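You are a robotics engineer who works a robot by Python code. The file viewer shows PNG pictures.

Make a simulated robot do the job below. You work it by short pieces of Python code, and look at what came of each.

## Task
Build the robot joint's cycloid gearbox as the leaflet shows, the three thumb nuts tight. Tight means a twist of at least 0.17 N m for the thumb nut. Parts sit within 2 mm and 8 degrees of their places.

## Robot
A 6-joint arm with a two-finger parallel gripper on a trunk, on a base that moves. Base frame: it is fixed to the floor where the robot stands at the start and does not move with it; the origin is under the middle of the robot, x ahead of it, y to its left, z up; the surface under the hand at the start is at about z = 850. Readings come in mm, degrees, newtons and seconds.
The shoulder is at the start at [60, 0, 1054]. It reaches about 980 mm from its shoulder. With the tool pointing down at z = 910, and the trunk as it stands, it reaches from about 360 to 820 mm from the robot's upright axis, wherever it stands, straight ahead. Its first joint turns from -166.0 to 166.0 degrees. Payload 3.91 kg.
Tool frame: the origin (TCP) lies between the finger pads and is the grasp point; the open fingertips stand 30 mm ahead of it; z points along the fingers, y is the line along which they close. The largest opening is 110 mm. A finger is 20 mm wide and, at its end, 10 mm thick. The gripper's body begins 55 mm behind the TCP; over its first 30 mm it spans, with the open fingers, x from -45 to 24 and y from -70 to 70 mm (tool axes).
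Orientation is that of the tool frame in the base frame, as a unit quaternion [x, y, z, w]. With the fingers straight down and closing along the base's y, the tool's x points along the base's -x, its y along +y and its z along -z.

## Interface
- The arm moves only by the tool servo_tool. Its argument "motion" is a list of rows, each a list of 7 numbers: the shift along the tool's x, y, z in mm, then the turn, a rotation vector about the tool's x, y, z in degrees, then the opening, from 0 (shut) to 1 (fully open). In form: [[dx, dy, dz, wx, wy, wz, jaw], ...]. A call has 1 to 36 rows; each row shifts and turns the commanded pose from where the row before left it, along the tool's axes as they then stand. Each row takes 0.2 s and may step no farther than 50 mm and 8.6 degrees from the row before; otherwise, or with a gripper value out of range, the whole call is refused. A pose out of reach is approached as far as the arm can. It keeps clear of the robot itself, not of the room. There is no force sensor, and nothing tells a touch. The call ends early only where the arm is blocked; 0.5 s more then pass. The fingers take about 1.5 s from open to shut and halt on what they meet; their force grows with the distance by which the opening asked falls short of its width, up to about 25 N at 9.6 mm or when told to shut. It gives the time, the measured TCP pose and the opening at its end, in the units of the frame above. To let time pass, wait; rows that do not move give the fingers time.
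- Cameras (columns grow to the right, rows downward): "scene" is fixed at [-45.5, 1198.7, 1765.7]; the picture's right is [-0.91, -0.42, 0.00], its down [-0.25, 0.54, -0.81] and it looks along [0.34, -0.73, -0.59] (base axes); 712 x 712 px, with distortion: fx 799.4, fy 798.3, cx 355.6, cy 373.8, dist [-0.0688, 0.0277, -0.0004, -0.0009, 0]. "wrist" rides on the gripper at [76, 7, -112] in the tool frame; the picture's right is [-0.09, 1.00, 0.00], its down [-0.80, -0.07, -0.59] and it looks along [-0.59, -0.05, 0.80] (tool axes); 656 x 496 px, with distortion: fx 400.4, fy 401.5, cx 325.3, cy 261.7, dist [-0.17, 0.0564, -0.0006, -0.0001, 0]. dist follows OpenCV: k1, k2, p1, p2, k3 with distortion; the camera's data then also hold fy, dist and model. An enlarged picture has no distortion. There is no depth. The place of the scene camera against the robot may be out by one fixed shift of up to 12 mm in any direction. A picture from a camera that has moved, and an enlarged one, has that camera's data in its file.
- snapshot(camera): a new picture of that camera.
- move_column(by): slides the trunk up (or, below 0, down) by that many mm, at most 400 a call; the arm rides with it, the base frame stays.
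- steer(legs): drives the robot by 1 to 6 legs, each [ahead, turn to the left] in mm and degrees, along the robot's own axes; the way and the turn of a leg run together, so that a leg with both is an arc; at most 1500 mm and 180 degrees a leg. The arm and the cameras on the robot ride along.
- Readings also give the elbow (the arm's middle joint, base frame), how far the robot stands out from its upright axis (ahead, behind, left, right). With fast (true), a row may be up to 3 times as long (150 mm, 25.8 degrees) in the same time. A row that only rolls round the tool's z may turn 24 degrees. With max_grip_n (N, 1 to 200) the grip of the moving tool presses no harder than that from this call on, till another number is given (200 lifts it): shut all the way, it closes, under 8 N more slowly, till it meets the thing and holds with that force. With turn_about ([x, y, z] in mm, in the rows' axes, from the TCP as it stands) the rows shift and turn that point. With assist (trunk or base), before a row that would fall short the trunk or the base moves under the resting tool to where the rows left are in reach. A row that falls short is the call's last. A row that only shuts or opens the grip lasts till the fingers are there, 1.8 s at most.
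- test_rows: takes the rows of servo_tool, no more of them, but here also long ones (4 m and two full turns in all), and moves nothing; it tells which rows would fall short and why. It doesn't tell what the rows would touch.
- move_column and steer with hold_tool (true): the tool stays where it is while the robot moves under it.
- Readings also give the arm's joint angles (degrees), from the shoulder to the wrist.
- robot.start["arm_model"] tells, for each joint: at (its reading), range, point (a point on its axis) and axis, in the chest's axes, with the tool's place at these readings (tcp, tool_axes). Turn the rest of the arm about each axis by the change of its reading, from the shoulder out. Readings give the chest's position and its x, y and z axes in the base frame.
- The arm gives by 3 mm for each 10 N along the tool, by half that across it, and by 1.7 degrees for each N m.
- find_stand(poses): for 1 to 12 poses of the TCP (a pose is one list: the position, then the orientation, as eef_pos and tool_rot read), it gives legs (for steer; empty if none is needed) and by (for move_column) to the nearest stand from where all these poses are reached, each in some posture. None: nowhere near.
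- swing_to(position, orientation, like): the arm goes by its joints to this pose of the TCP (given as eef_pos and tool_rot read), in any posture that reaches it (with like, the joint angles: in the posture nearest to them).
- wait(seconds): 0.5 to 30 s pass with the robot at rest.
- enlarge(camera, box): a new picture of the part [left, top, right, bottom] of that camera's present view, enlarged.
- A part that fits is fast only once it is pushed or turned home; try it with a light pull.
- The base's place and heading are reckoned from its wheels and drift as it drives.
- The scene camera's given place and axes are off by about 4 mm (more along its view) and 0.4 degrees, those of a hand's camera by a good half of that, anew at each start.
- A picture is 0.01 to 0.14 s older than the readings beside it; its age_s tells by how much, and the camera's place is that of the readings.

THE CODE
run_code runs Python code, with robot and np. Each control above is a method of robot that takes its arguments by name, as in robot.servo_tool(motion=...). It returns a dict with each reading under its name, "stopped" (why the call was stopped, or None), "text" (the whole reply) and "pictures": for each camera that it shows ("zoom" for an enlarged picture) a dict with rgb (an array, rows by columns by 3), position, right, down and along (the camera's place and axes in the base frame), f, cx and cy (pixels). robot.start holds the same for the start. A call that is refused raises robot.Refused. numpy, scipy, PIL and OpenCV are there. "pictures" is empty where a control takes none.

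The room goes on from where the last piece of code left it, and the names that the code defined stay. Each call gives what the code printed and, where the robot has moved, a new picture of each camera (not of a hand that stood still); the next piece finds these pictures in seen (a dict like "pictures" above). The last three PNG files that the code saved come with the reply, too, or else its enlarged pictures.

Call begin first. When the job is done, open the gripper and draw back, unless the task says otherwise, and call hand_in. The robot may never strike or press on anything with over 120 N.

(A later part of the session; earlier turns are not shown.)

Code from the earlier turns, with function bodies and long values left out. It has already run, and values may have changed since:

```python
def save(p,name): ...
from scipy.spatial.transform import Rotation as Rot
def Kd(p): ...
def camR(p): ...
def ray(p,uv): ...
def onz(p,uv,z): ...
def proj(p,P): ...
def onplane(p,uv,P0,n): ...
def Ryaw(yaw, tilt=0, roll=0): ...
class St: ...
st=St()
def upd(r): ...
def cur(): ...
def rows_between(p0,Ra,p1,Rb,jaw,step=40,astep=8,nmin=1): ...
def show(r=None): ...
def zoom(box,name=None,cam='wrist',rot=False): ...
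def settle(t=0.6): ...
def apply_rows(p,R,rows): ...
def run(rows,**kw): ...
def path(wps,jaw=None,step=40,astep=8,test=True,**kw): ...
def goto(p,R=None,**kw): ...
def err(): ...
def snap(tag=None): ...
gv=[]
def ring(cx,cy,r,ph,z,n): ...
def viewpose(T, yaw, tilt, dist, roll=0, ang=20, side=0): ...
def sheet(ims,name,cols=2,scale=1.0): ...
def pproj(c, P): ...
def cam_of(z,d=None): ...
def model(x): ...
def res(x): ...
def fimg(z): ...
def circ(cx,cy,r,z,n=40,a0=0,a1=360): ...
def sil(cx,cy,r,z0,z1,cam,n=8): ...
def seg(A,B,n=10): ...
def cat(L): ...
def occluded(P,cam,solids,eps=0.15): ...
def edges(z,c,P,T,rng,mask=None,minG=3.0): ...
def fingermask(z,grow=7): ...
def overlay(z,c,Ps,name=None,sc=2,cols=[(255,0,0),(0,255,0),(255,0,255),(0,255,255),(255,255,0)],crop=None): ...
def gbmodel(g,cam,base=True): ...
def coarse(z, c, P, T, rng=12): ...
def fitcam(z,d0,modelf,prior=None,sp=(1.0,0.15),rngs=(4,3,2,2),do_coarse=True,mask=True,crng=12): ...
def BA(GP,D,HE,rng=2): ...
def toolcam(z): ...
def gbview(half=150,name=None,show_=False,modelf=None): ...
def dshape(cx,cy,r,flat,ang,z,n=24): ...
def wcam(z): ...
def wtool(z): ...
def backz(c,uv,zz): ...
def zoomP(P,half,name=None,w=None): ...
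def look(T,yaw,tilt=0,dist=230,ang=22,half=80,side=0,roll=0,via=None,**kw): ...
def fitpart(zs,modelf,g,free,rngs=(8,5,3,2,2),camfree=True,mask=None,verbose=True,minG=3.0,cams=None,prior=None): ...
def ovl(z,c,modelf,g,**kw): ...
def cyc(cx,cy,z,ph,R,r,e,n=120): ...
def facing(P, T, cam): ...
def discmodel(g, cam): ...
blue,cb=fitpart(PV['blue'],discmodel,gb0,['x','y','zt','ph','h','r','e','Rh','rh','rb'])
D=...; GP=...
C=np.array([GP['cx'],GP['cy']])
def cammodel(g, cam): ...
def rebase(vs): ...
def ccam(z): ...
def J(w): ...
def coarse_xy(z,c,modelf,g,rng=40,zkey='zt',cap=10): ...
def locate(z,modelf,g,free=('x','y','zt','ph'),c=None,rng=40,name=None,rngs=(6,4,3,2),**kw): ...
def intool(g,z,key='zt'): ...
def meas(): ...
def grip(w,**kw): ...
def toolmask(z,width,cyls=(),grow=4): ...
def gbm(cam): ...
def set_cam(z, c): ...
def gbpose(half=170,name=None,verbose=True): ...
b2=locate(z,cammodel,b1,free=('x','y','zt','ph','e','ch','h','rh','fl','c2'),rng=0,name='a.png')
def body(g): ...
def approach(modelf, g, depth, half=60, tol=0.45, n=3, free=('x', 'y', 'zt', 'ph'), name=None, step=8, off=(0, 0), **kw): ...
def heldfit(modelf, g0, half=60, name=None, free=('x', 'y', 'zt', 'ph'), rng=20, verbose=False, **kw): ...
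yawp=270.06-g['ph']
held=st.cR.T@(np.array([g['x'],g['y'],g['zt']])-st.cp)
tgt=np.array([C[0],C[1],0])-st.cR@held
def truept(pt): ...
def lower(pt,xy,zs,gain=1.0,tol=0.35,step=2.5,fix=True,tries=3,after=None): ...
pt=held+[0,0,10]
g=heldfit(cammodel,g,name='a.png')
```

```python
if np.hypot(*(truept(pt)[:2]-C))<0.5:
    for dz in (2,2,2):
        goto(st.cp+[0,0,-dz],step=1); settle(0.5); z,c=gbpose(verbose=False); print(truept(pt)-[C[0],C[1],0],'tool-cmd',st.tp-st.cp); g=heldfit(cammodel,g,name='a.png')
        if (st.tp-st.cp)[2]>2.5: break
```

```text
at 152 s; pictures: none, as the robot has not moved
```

```python
def rep(pt,xy): print('at',truept(pt)-[xy[0],xy[1],0],'tool-cmd',st.tp-st.cp,st.r['joint angles'])
e=C-truept(pt)[:2]
goto(st.cp+[e[0]*0.9,e[1]*0.9,0]); settle(0.6); gbpose(verbose=False); rep(pt,C)
if np.hypot(*(truept(pt)[:2]-C))<0.7:
    for dz in (2,2,2):
        goto(st.cp+[0,0,-dz],step=1); settle(0.5); z,c=gbpose(verbose=False); rep(pt,C); g=heldfit(cammodel,g,name='a.png')
        if (st.tp-st.cp)[2]>2.5: break
```

```text
at [ -0.17   0.26 939.15] tool-cmd [ 0.11 -0.53 -0.81] [-52.6, 28.8, 0.0, 101.4, -0.2, 50.0, 33.5]
at [ -0.09   0.29 936.85] tool-cmd [ 0.19 -0.52 -1.1 ] [-52.6, 29.0, 0.0, 101.5, -0.2, 49.7, 33.5]
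held: in tool [-0.53  2.11 22.13] moved [-0.05 -0.01  0.12] turned 0.04 w 16.6
at [ -0.08   0.07 935.  ] tool-cmd [ 0.11 -0.75 -0.95] [-52.7, 29.0, 0.0, 101.7, -0.4, 49.3, 33.7]
held: in tool [-0.48  2.12 22.  ] moved [ 0.06  0.01 -0.13] turned 0.01 w 16.6
at [  0.01   0.32 933.9 ] tool-cmd [ 0.22 -0.43 -0.05] [-52.7, 29.2, 0.0, 101.6, -0.4, 49.4, 33.7]
held: in tool [-0.55  2.1  22.15] moved [-0.07 -0.02  0.15] turned -0.00 w 16.8
at 157 s; pictures: scene, wrist, a.png
```

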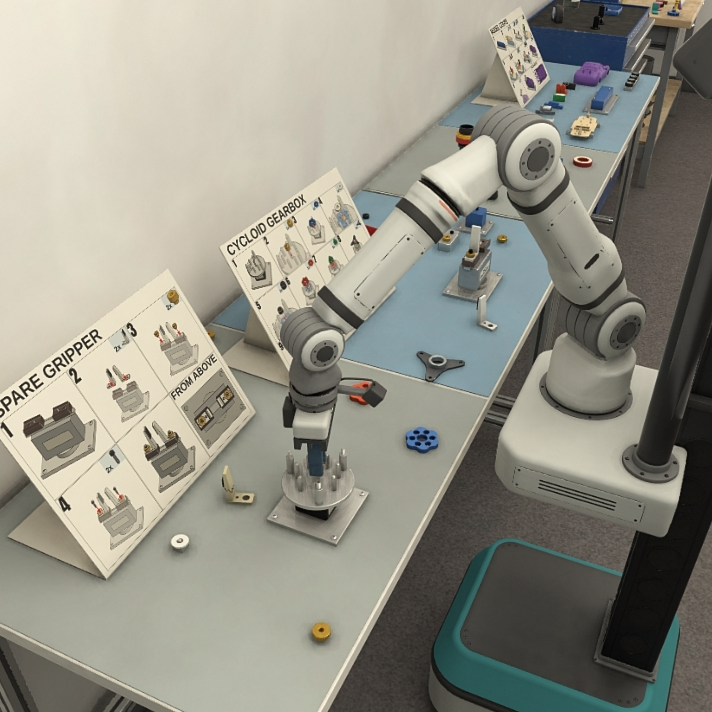

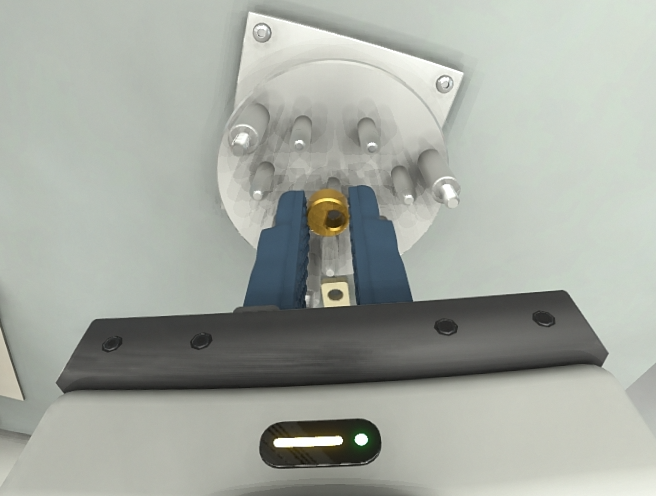

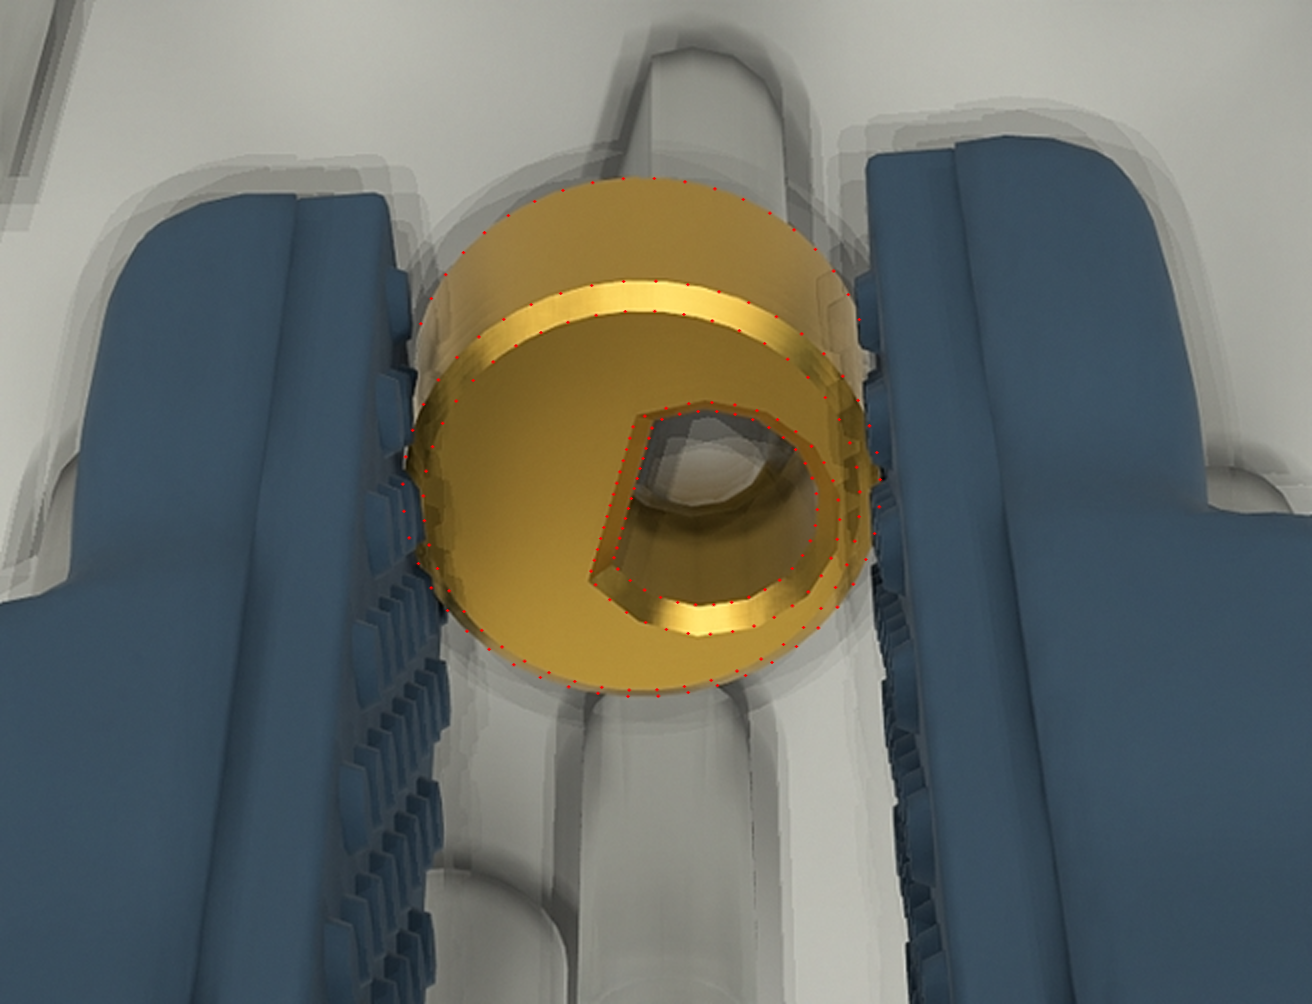

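```python
for dz in (3,4,4,4):
    goto(st.cp+[0,0,-dz],step=1.5); settle(0.5); z,c=gbpose(verbose=False); rep(pt,C); g=heldfit(cammodel,g,name='a.png')
    if (st.tp-st.cp)[2]>2.5: break
```

```text
at [ -0.06   0.06 930.85] tool-cmd [ 0.12 -0.78 -0.11] [-52.7, 29.4, 0.0, 101.9, -0.4, 48.8, 33.7]
held: in tool [-0.55  2.1  22.14] moved [ 0.    0.   -0.01] turned -0.04 w 16.8
at [  0.1    0.3  926.08] tool-cmd [ 0.36 -0.53 -0.87] [-52.6, 29.9, 0.0, 102.0, -0.2, 48.3, 33.5]
held: in tool [-0.46  2.13 21.98] moved [ 0.08  0.02 -0.16] turned 0.09 w 16.8
at [  0.04   0.31 922.66] tool-cmd [ 0.29 -0.45 -0.3 ] [-52.7, 30.2, 0.0, 102.0, -0.4, 48.0, 33.7]
held: in tool [-0.45  2.12 21.94] moved [ 0.02 -0.01 -0.04] turned -0.09 w 16.7
at [ -0.05   0.01 918.91] tool-cmd [ 0.14 -0.85 -0.05] [-52.7, 30.3, 0.0, 102.5, -0.3, 47.2, 33.6]
held: in tool [-0.48  2.13 22.01] moved [-0.03  0.01  0.07] turned 0.07 w 16.7
at 162 s; pictures: scene, wrist, a.png
```

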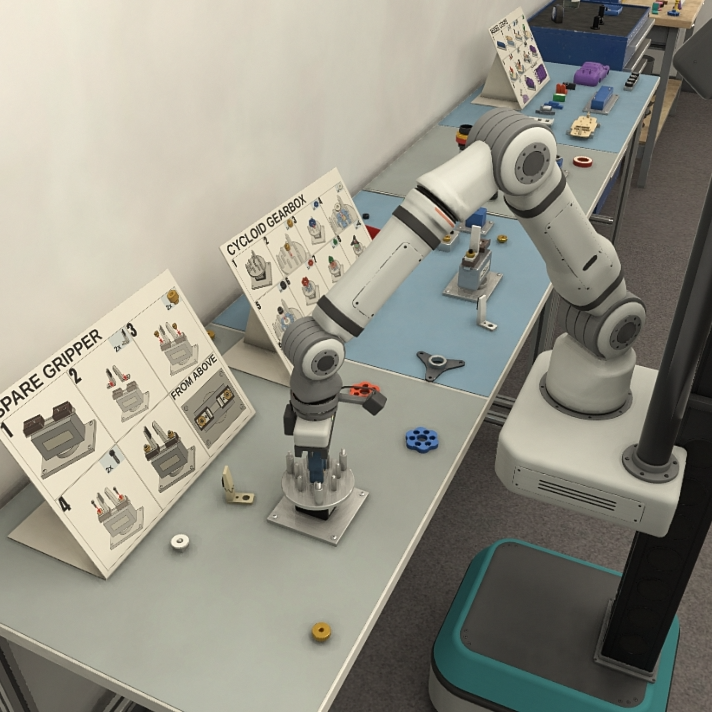

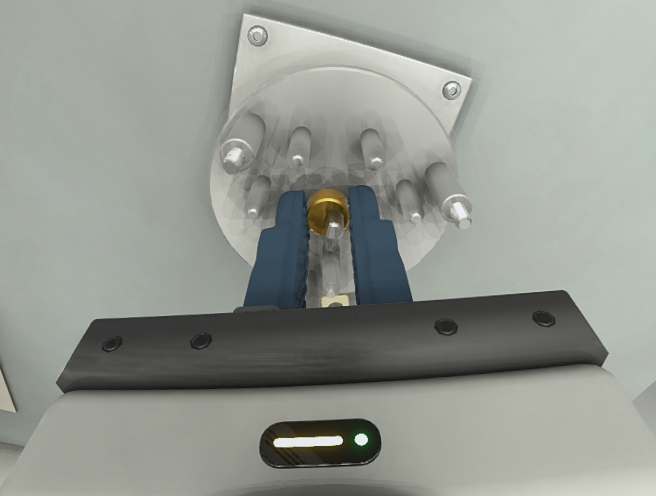

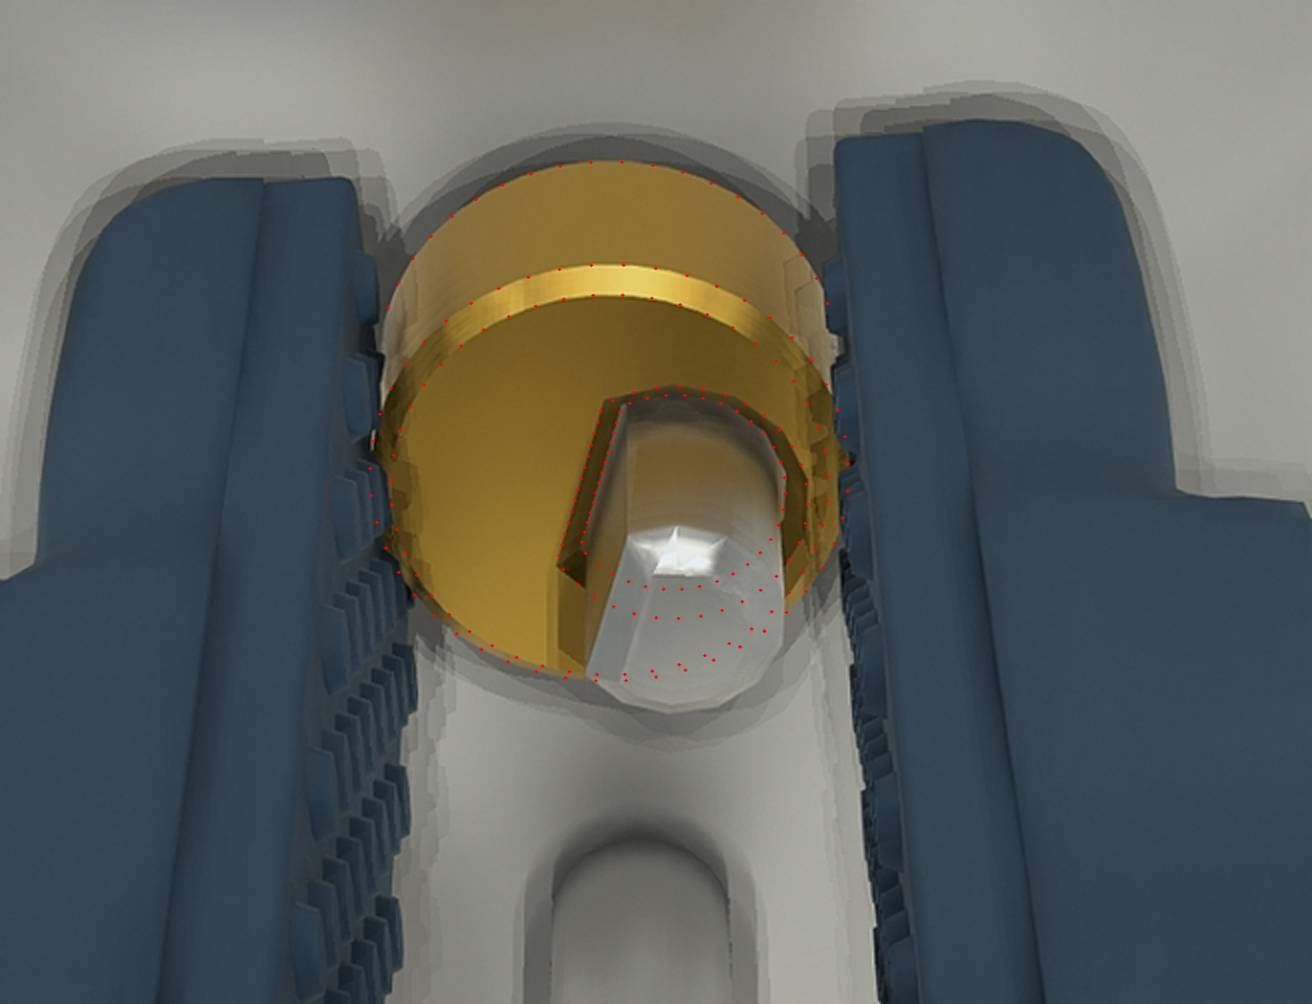

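```python
grip(22); settle(0.8); st.cyls=[]
goto(st.cp+[0,0,35],step=10); grip(60); settle(0.6)
st.stack=[(C[0],C[1]-2.5,9,910,921)]
z,c=gbpose()
g=dict(b2); g.update(x=C[0],y=C[1],zt=920.6,ph=270.06)
z=zoomP([C[0],C[1],920],60); gb_=locate(z,cammodel,g,c=wcam(z),rng=0,name='a.png'); print(gb_['x']-C[0],gb_['y']-C[1])
```

```text
pnp res 0.19 n 339 tool [383.26 421.65 985.95] tool-cmd [-0.61 -0.36 -0.15] rot-cmd [-0.17 -0.15  0.15]
{'x': 384.18, 'y': 423.33, 'zt': 920.25, 'ph': 270.59} res [0.16] [160] ds 
0.1987055795533479 0.10464044177399501
at 167 s; pictures: scene, wrist, a.png
```

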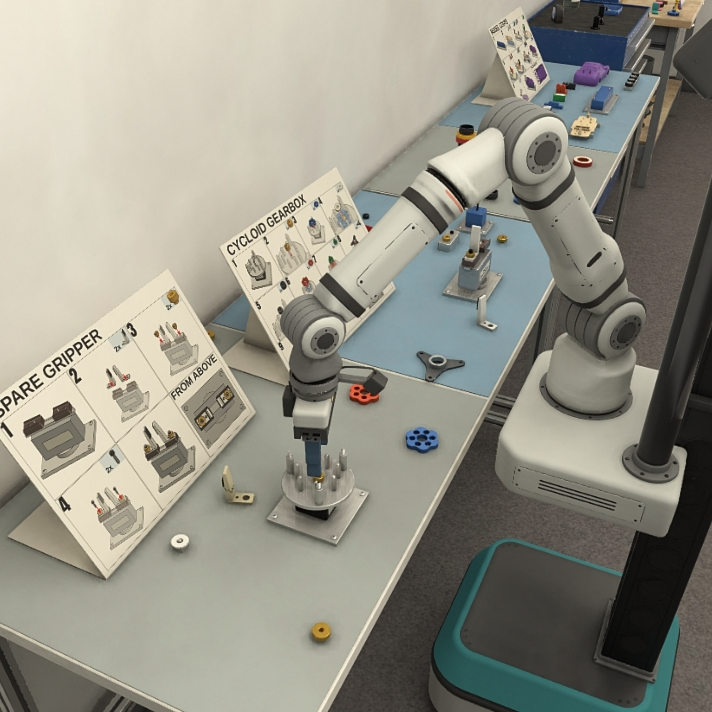

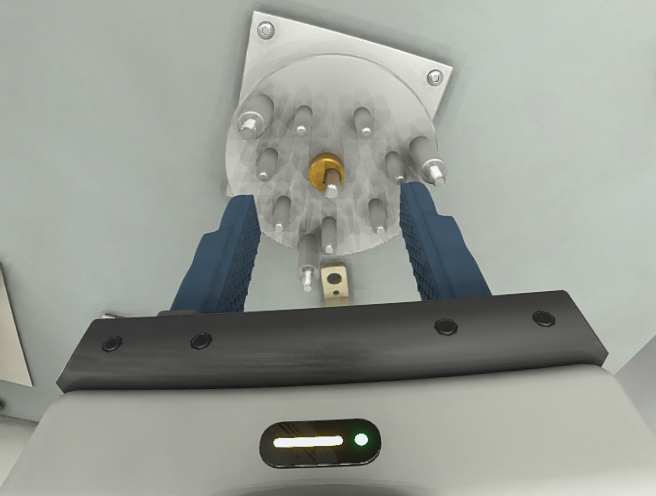

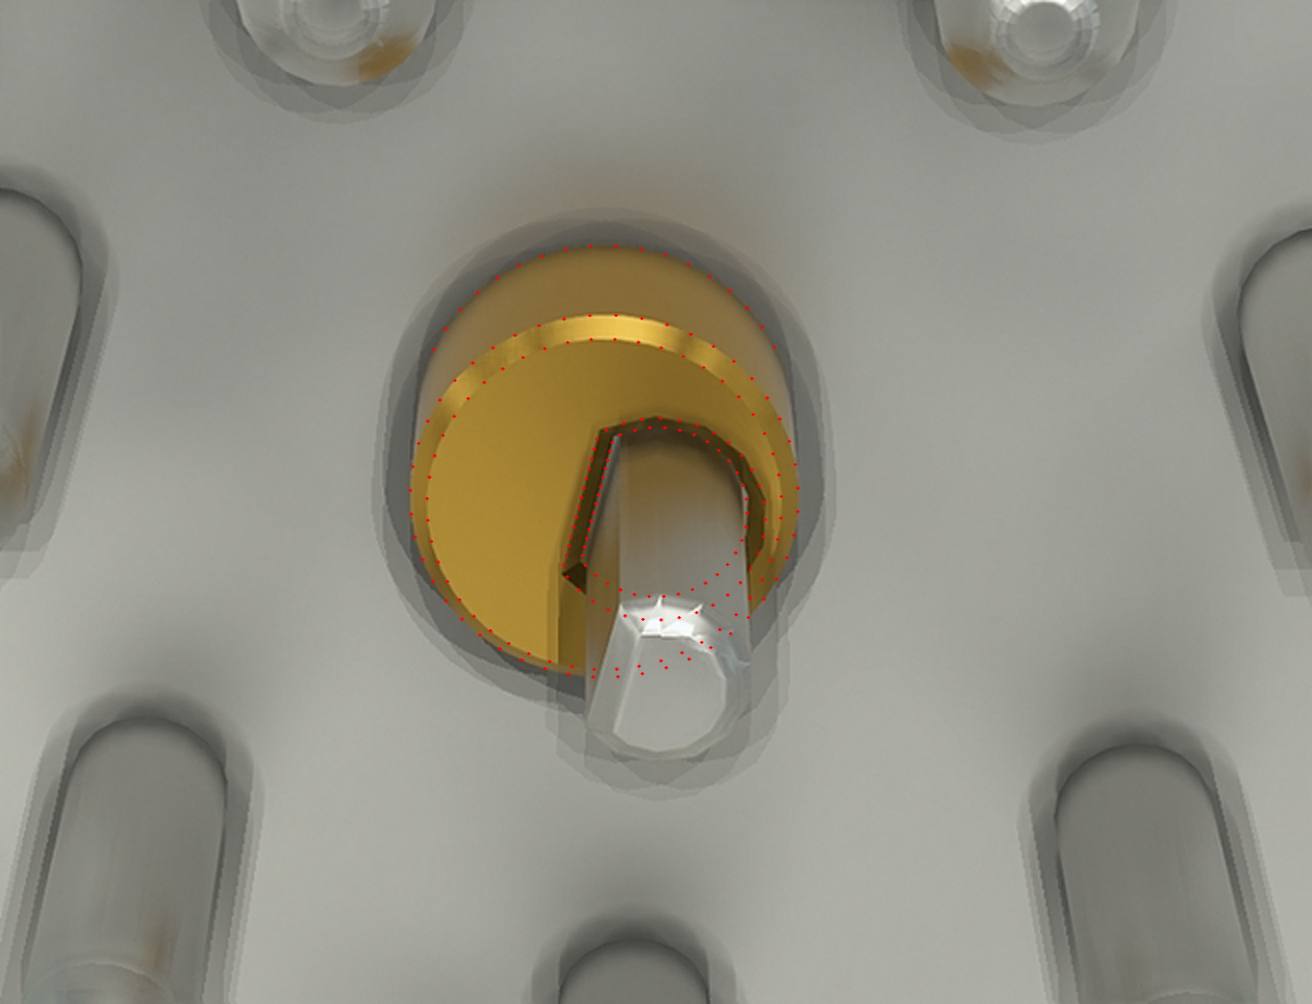

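```python
blue.update(Rh=17.5,e=2.47,r=4.36,rh=5.39,rb=9.24,h=9.87,zt=857.6)
path([([384,420,1010],st.cR),([340,290,1010],Ryaw(0)),([294.7,205.8,930],Ryaw(-3.9))],jaw=J(75),step=30); goto([294.7,205.8,903],step=12); settle(0.8); show()
snap(); z=zoomP(body(blue),130); g=locate(z,discmodel,blue,rng=16,name='a.png')
```

```text
t 171.2 pos [294.2 204.8 904.2] yaw -3.90 z [-0.002, 0.0, -1.0] w 74.7 J [-41.3, 13.4, 0.0, 143.2, 0.3, 23.4, 45.0] stopped None
{'x': 295.64, 'y': 207.35, 'zt': 857.25, 'ph': 26.22} res [0.08] [305] ds
at 171 s; pictures: scene, wrist, a.png
```

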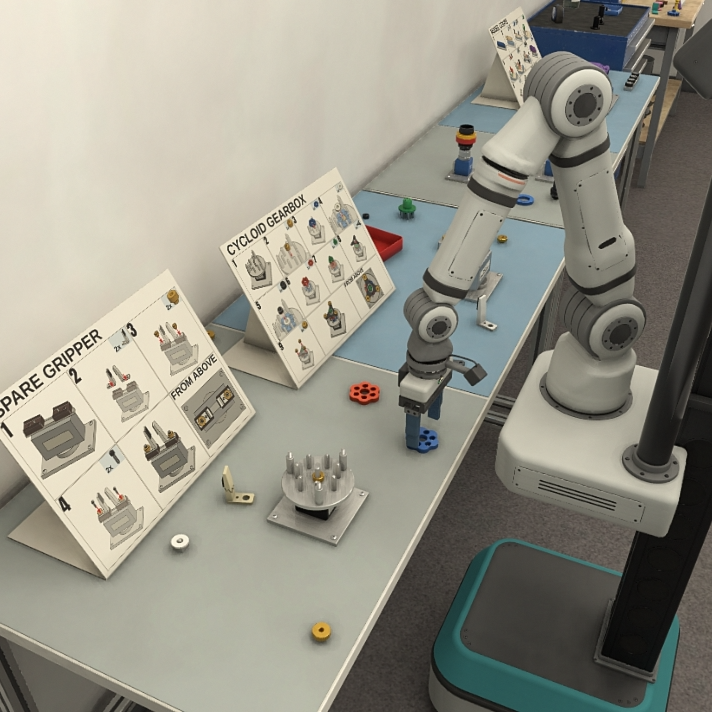

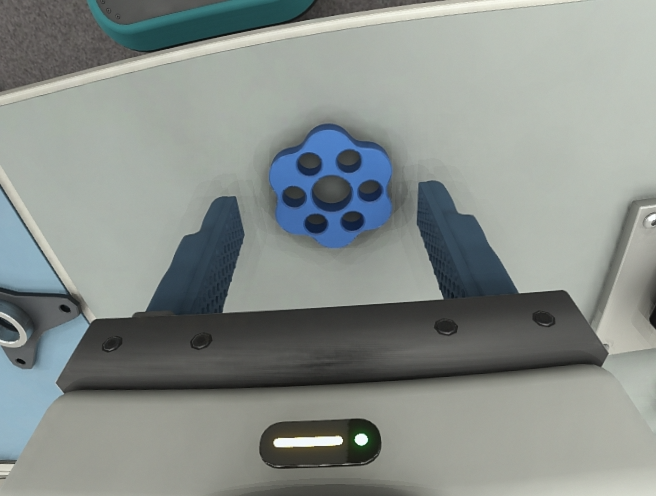

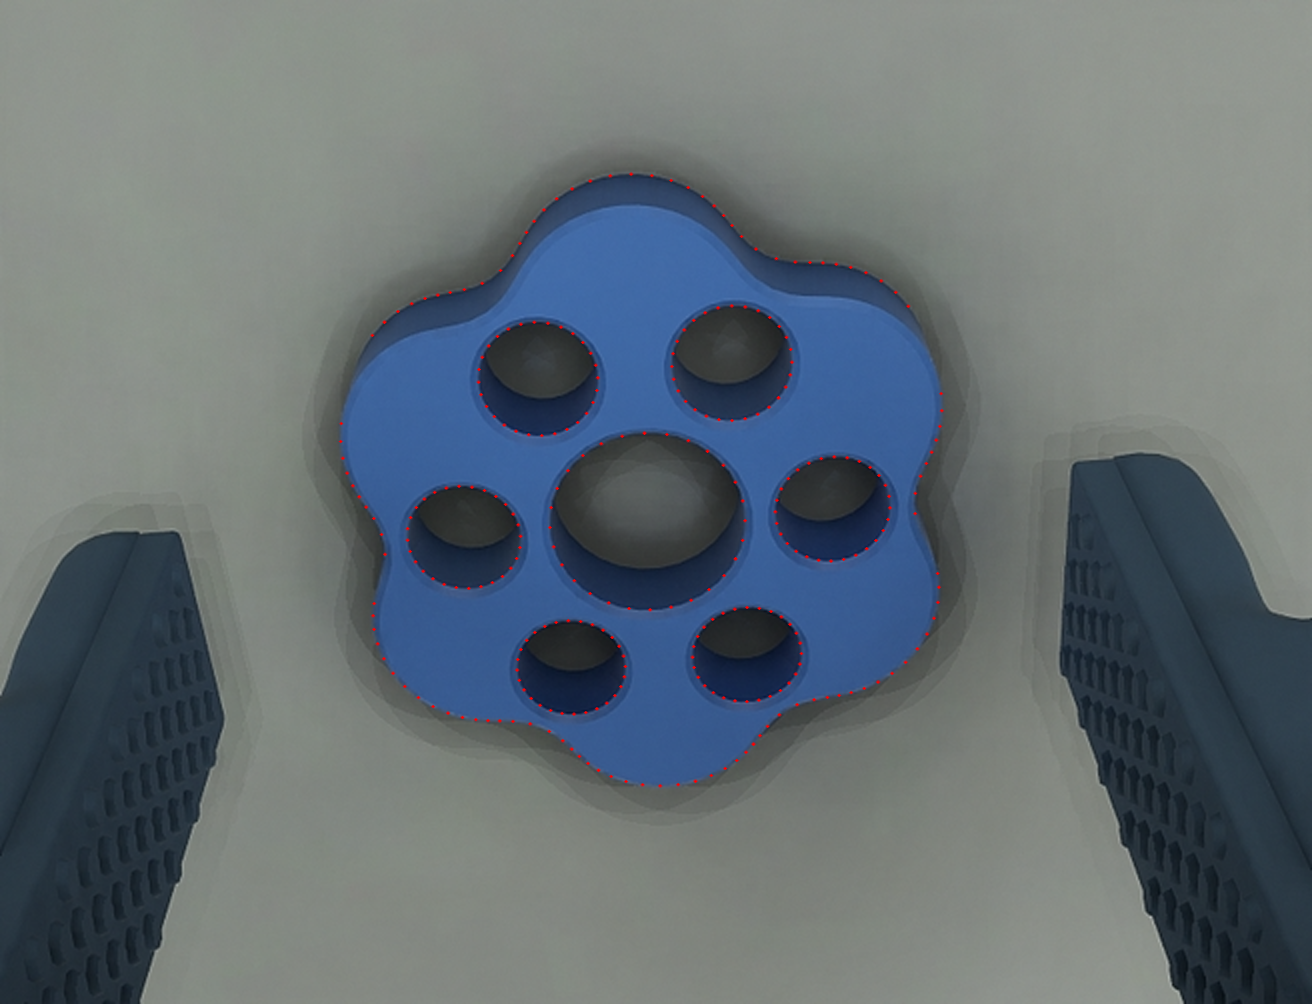

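```python
g,z=approach(discmodel,g,24.5,half=130,n=2)
grip(0); settle(0.6); g['pose']=(st.cp.copy(),st.cR.copy()); g=heldfit(discmodel,g,half=130)
goto(st.cp+[0,0,15],step=5); settle(1.5); g=heldfit(discmodel,g,half=130,name='a.png')
```

```text
{'x': 294.93, 'y': 207.5, 'zt': 859.41, 'ph': 26.22} res [0.1] [305] ds 
 off by [ 0.72  0.11 -2.16]
{'x': 295.11, 'y': 208.02, 'zt': 858.7, 'ph': 26.22} res [0.09] [304] ds 
 off by [-0.14  0.53  0.71]
held: in tool [ 0.01 -0.1  24.79] moved [ 0.15 -0.63 -0.42] turned -0.04 w 54.2
held: in tool [-0.04 -0.12 24.94] moved [-0.05 -0.02  0.15] turned -0.00 w 54.2
at 179 s; pictures: scene, wrist, a.png
```

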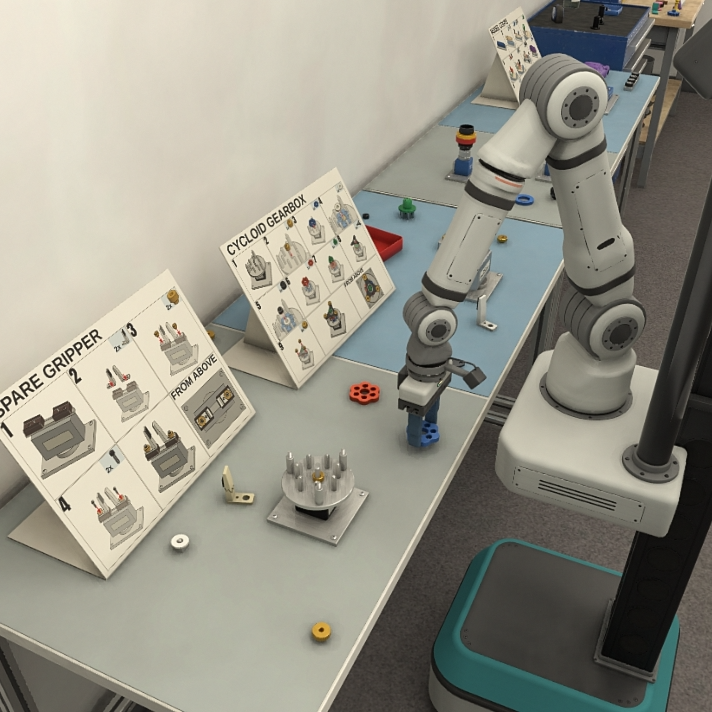

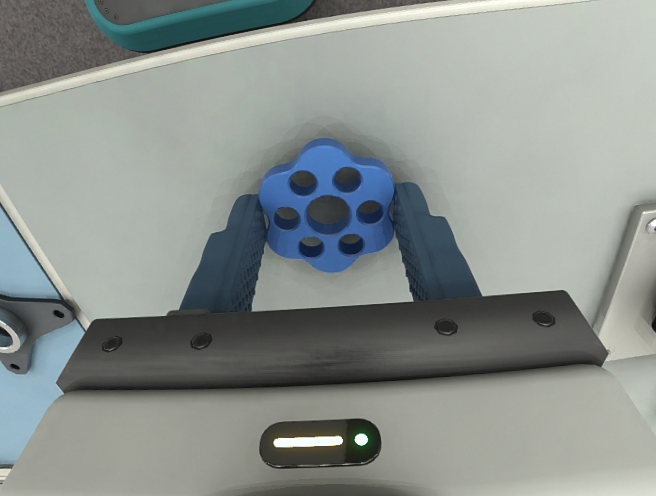

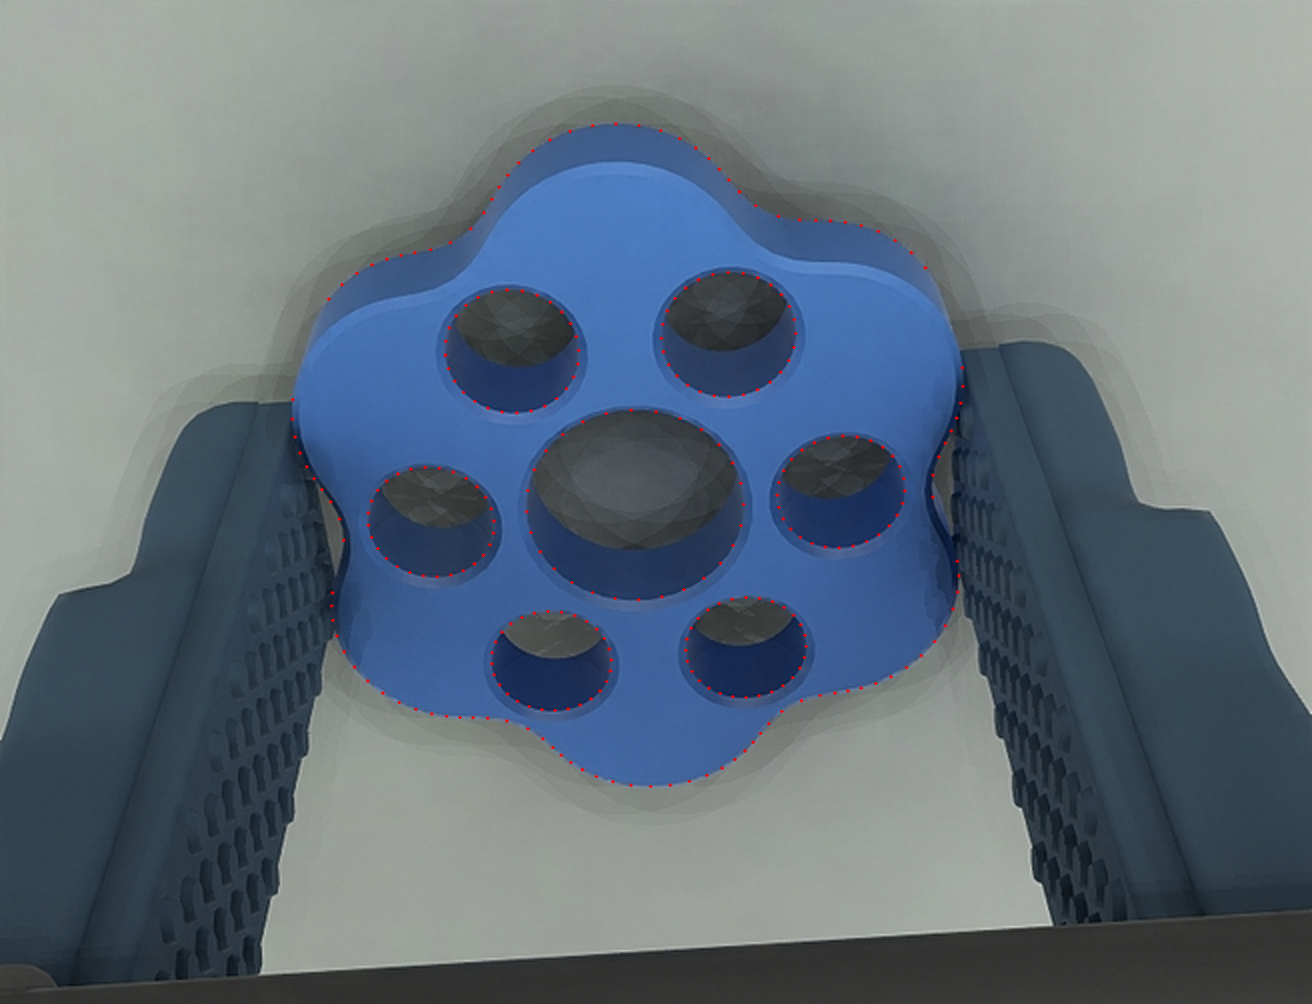

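```python
def basemodel(g,cam):
    L=[];V=[]
    cs=ring(g['x'],g['y'],g['hw']*2**.5,g['ph']+45,0,4)
    for i in range(4):
        A,B=cs[i].copy(),cs[(i+1)%4].copy(); a=A+(B-A)*0.04; b=B+(A-B)*0.04
        for zz,sg in ((g['zt'],-1),(g['zb'],1)):
            a[2]=b[2]=zz; o=seg(a,b,24); L.append(o); V.append(sg*facing(*o,cam)>0.03 if sg<0 else facing(*o,cam)>9)
    for x,y,_ in ring(g['x'],g['y'],g['Rsc'],g['ph']+45,0,4):
        o=circ(x,y,g['rsc'],g['zsc'],20); L.append(o); V.append(np.ones(20,bool))
    o=circ(C[0],C[1],56,g['zbot'],120); L.append(o); V.append(facing(*o,cam)>0.03)
    P,T=cat(L); V=np.concatenate(V)
    V&=~occluded(P,cam,[(C[0],C[1],57 ,903,910)],eps=0)|(np.arange(len(P))>=len(P)-120)
    V&=~occluded(P,cam,gbmodel(GP,cam)[2])
    return P,T,V
zs=[z for w,z in gv]; cs_=[cam_of(z,d) for z,d in zip(zs,D)]
BP=dict(x=C[0],y=C[1],ph=0.06,hw=60,zt=855,zb=848,Rsc=72,rsc=4.7,zsc=856,zbot=904.5)
sheet([ovl(zs[i],cs_[i],basemodel,BP,sc=1) for i in (0,11,13,17)],'a.png')
```

```text
at 179 s; pictures: a.png
```

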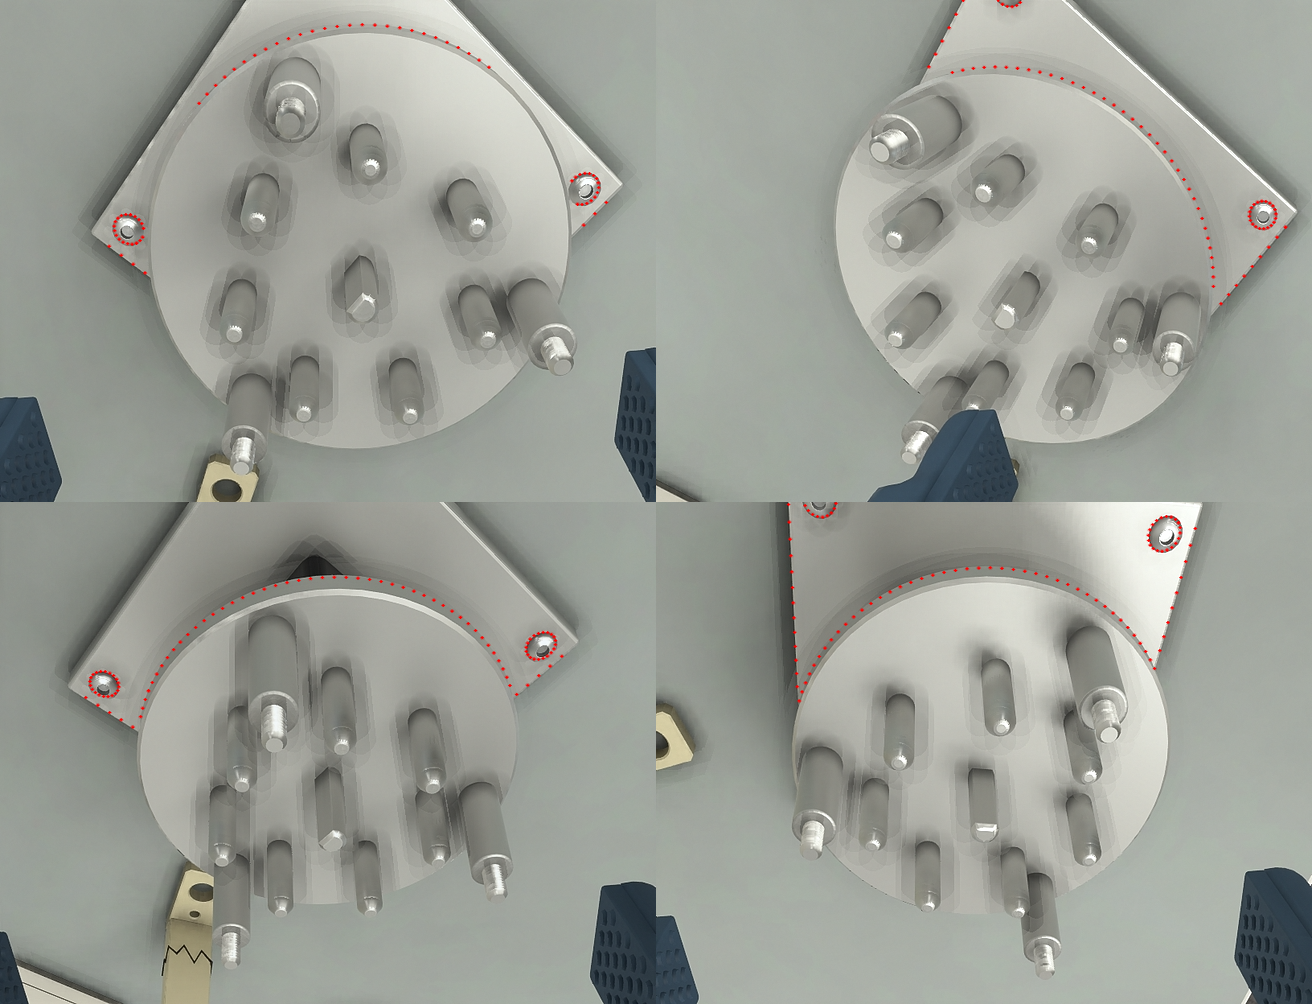

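```python
BP,_=fitpart(zs,basemodel,BP,['x','y','ph','hw','zt','Rsc','rsc','zsc','zbot'],rngs=(3,2,2),camfree=False,cams=cs_,mask=fingermask)
def gbm(cam):
    P,T,sol=gbmodel(GP,cam); P2,T2,V=basemodel(BP,cam)
    return np.vstack([P,P2[V]]),np.vstack([T,T2[V]]),sol+st.stack
def pt_of(g,dz): return st.cR.T@(np.array([g['x'],g['y'],g['zt']])-st.cp)+[0,0,dz]
yaw0=np.degrees(np.arctan2(-st.cR[0,1],st.cR[1,1]))
def yawof(R): return np.degrees(np.arctan2(-R[0,1],R[1,1]))
yp=yaw0+(30.06-g['ph'])-0.12; print(yp)
pt=pt_of(g,9.9); TB=C+[0,-2.5]
goto([330,280,905],Ryaw(yp),step=12); goto([335,290,1000],step=12); settle(0.5); g=heldfit(discmodel,g,half=130); assert st.r['width']>50
goto([TB[0],TB[1],1000],step=12); settle(0.5); goto([TB[0],TB[1],982],step=6); settle(0.8); g=heldfit(discmodel,g,half=130); pt=pt_of(g,9.9)
st.cyls=[(0,0,30.5,24,35.5)]
z,c=gbpose(half=200,name='a.png'); rep(pt,TB)
```

```text
{'x': 383.98, 'y': 423.23, 'ph': 0.08, 'hw': 59.85, 'zt': 855.83, 'Rsc': 72.18, 'rsc': 4.99, 'zsc': 856.8, 'zbot': 903.65} res [0.17 0.17 0.18 0.17 0.16 0.15 0.15 0.16 0.19 0.23 0.15 0.12 0.11 0.17 0.19 0.13 0.15 0.11] [62, 58, 64, 63, 77, 69, 84, 62, 72, 73, 68, 56, 95, 88, 56, 75, 87, 87] ds 
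-0.13910047113976398
held: in tool [-0.02 -0.11 24.87] moved [ 0.02  0.02 -0.07] turned -0.00 w 54.2
held: in tool [-0.03 -0.11 24.89] moved [-0.01 -0.    0.02] turned 0.01 w 54.2
pnp res 0.17 n 294 tool [384.61 419.98 982.21] tool-cmd [ 0.62 -0.74  0.21] rot-cmd [-0.21 -0.09 -0.06]
at [  0.7   -0.98 947.42] tool-cmd [ 0.62 -0.74  0.21] [-52.5, 27.8, 0.0, 101.1, -0.2, 51.2, 52.8]
at 188 s; pictures: scene, wrist, a.png
```

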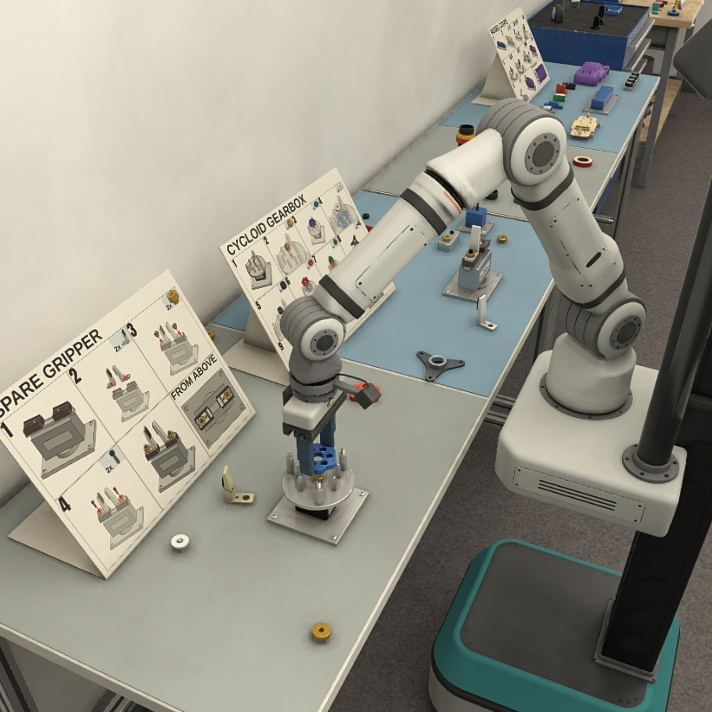

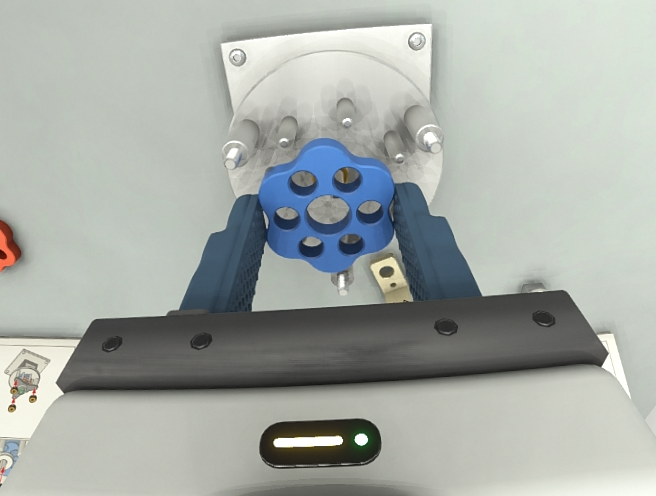

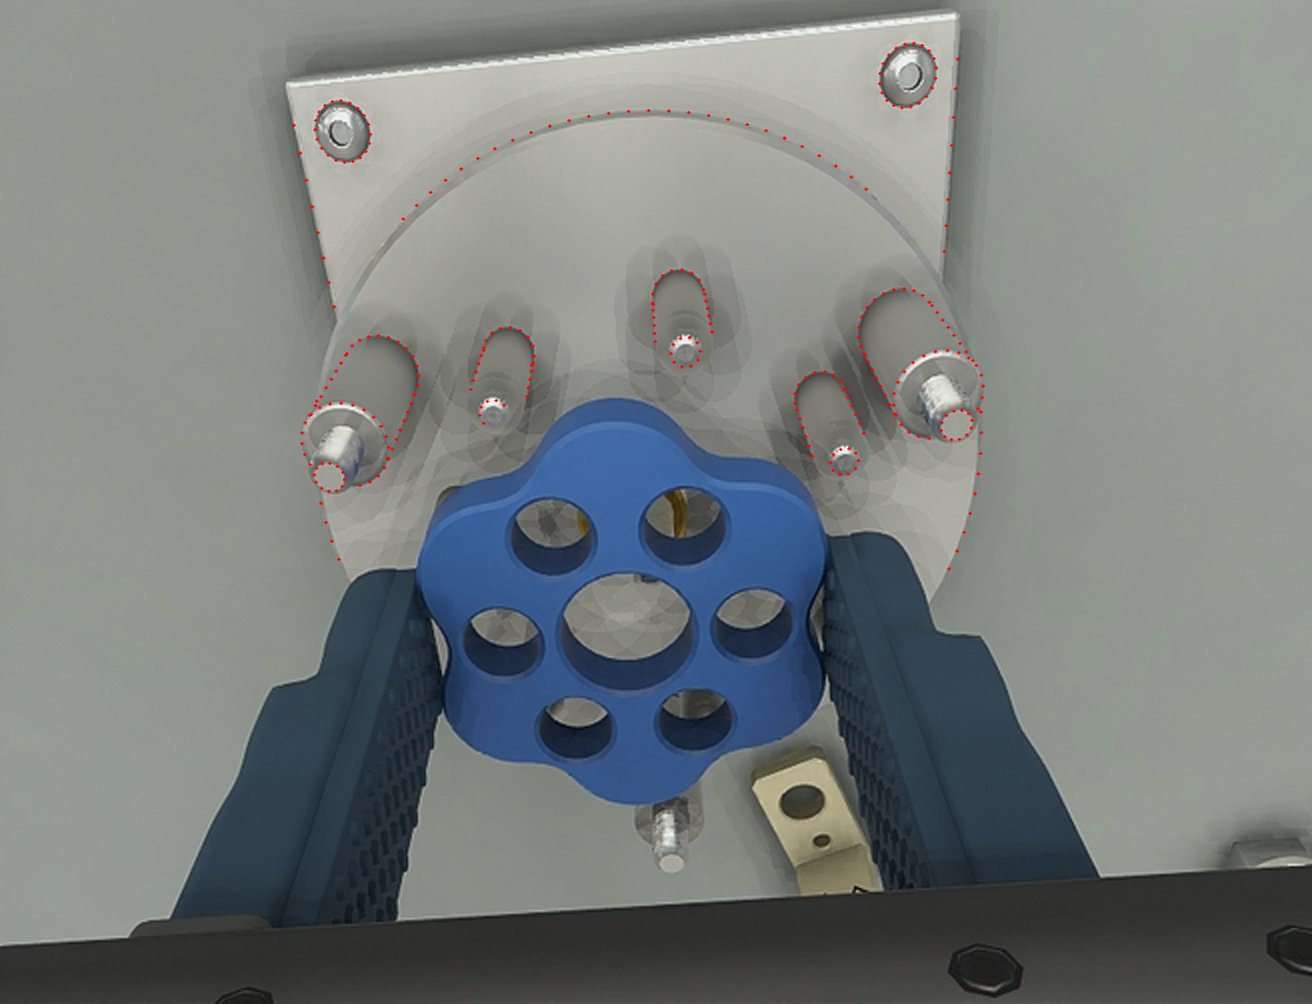

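```python
def servo(pt,xy,zt,tol=0.4,n=5,half=200,step=2.0,g0=0.8):
    for k in range(n):
        e=np.array([xy[0],xy[1],zt])-truept(pt)
        if k>0 and np.hypot(*e[:2])<tol and abs(e[2])<0.6: return True
        gn=g0 if k==0 else 0.55
        goto(st.cp+e*[gn,gn,1 if k==0 else 0.7],step=step); settle(0.6); gbpose(half=half,verbose=False); rep(pt,xy)
    return np.hypot(*(truept(pt)[:2]-xy))<tol
ok=servo(pt,TB,942); ok=servo(pt,TB,939); print(ok)
if np.hypot(*(truept(pt)[:2]-TB))<0.6:
    for dz in (2,2,1.3):
        goto(st.cp+[0,0,-dz],step=1); settle(0.5); z,c=gbpose(half=200,verbose=False); rep(pt,TB); g=heldfit(discmodel,g,half=130,name='a.png')
        if (st.tp-st.cp)[2]>2.0: break
```

```text
at [  0.02   0.05 942.13] tool-cmd [ 0.5  -0.5   0.33] [-52.6, 28.3, 0.0, 101.3, -0.3, 50.6, 53.0]
at [  0.23   0.28 938.39] tool-cmd [ 0.73 -0.24 -0.28] [-52.6, 28.6, 0.0, 101.4, -0.3, 50.1, 53.0]
at [  0.24   0.28 938.41] tool-cmd [ 0.86 -0.08 -0.69] [-52.6, 28.6, 0.0, 101.4, -0.3, 50.1, 53.0]
True
at [ -0.56  -0.1  936.63] tool-cmd [ 0.06 -0.45 -0.46] [-52.7, 28.6, 0.0, 101.7, -0.3, 49.8, 53.0]
held: in tool [-0.03 -0.12 24.88] moved [-0.   -0.01 -0.01] turned -0.00 w 54.2
at [ -0.34   0.14 935.47] tool-cmd [ 0.28 -0.22  0.38] [-52.7, 28.8, 0.0, 101.7, -0.3, 49.7, 53.0]
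held: in tool [-0.03 -0.11 24.88] moved [-0.01  0.   -0.01] turned 0.00 w 54.2
at [ -0.27   0.2  935.19] tool-cmd [ 0.36 -0.15  1.39] [-52.7, 28.8, 0.0, 101.6, -0.3, 49.7, 53.0]
held: in tool [-0.03 -0.13 24.88] moved [ 0.01 -0.01 -0.  ] turned 0.00 w 54.2
at 195 s; pictures: scene, wrist, a.png
```

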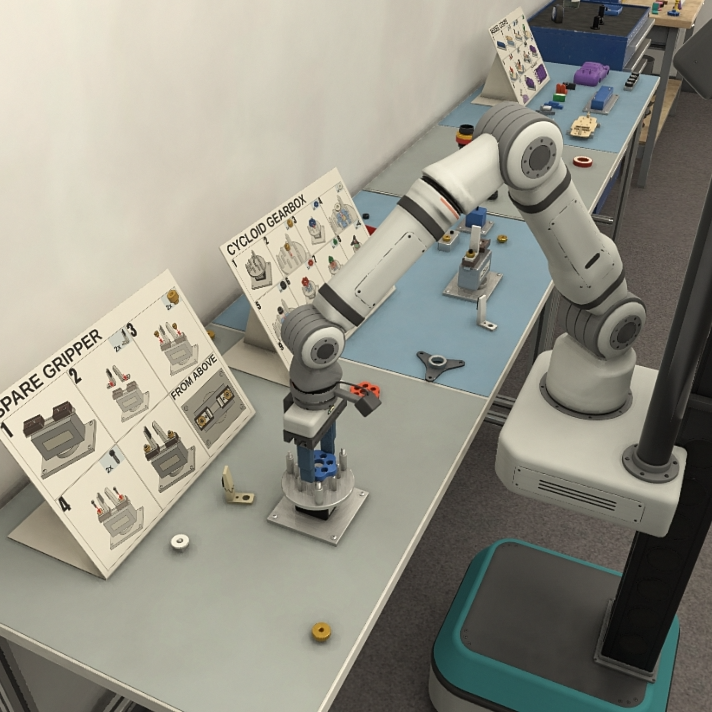

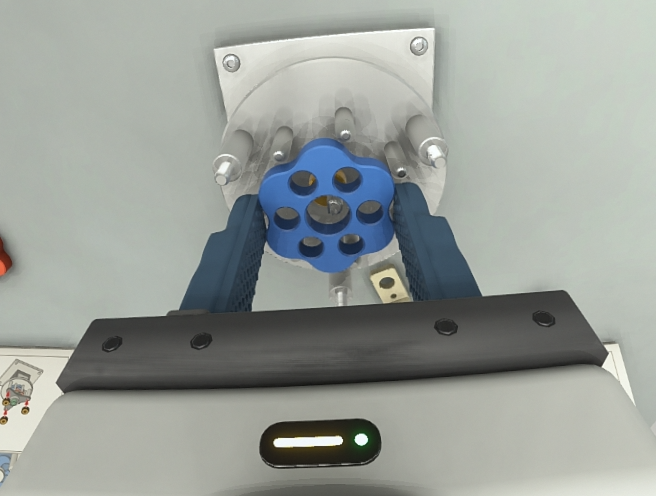

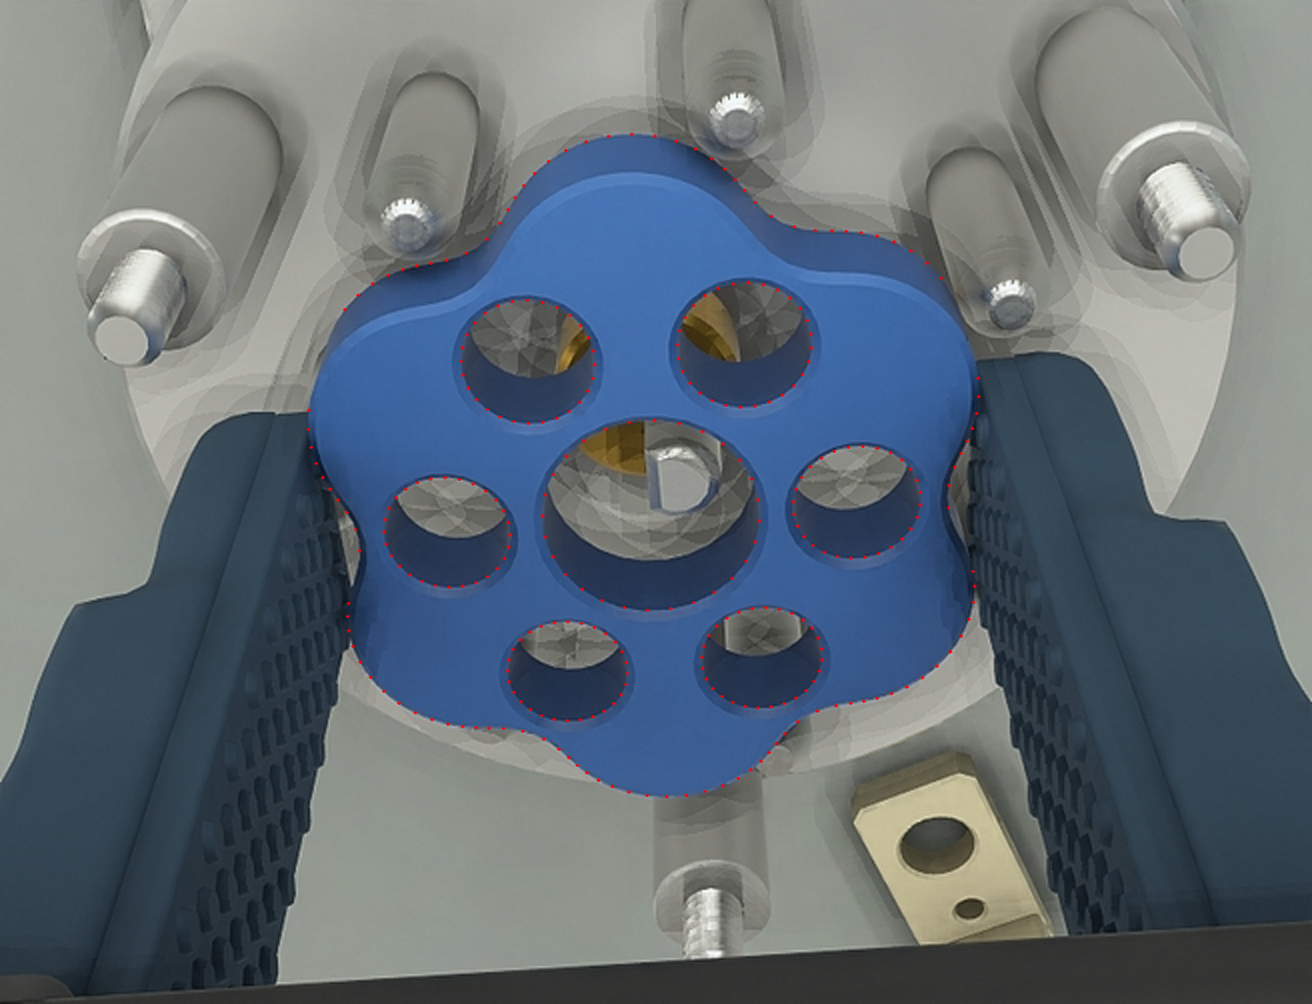

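```python
goto(st.cp+[0,0,1.6],step=1); settle(0.5); gbpose(half=200,verbose=False); rep(pt,TB)
grip(62); settle(1.0); st.cyls=[]
goto(st.cp+[0,0,22],step=8); grip(90); settle(0.6)
st.stack=[(TB[0],TB[1],30,910,921)]
z,c=gbpose(half=200)
g=dict(blue); g.update(x=TB[0],y=TB[1],zt=920.6,ph=30.06)
z=zoomP([C[0],C[1],920],120); g=locate(z,discmodel,g,c=wcam(z),rng=0,name='a.png'); print(g['x']-TB[0],g['y']-TB[1])
```

```text
at [ -0.19   0.31 935.92] tool-cmd [ 0.43 -0.05  0.53] [-52.7, 28.8, 0.0, 101.6, -0.3, 49.8, 53.0]
pnp res 0.18 n 416 tool [384.36 421.38 991.26] tool-cmd [ 1.08  0.06 -0.93] rot-cmd [-0.25 -0.01 -0.06]
{'x': 384.4, 'y': 421.14, 'zt': 920.58, 'ph': 28.55} res [0.12] [292] ds 
0.41969796519464353 0.4081786061972821
at 201 s; pictures: scene, wrist, a.png
```

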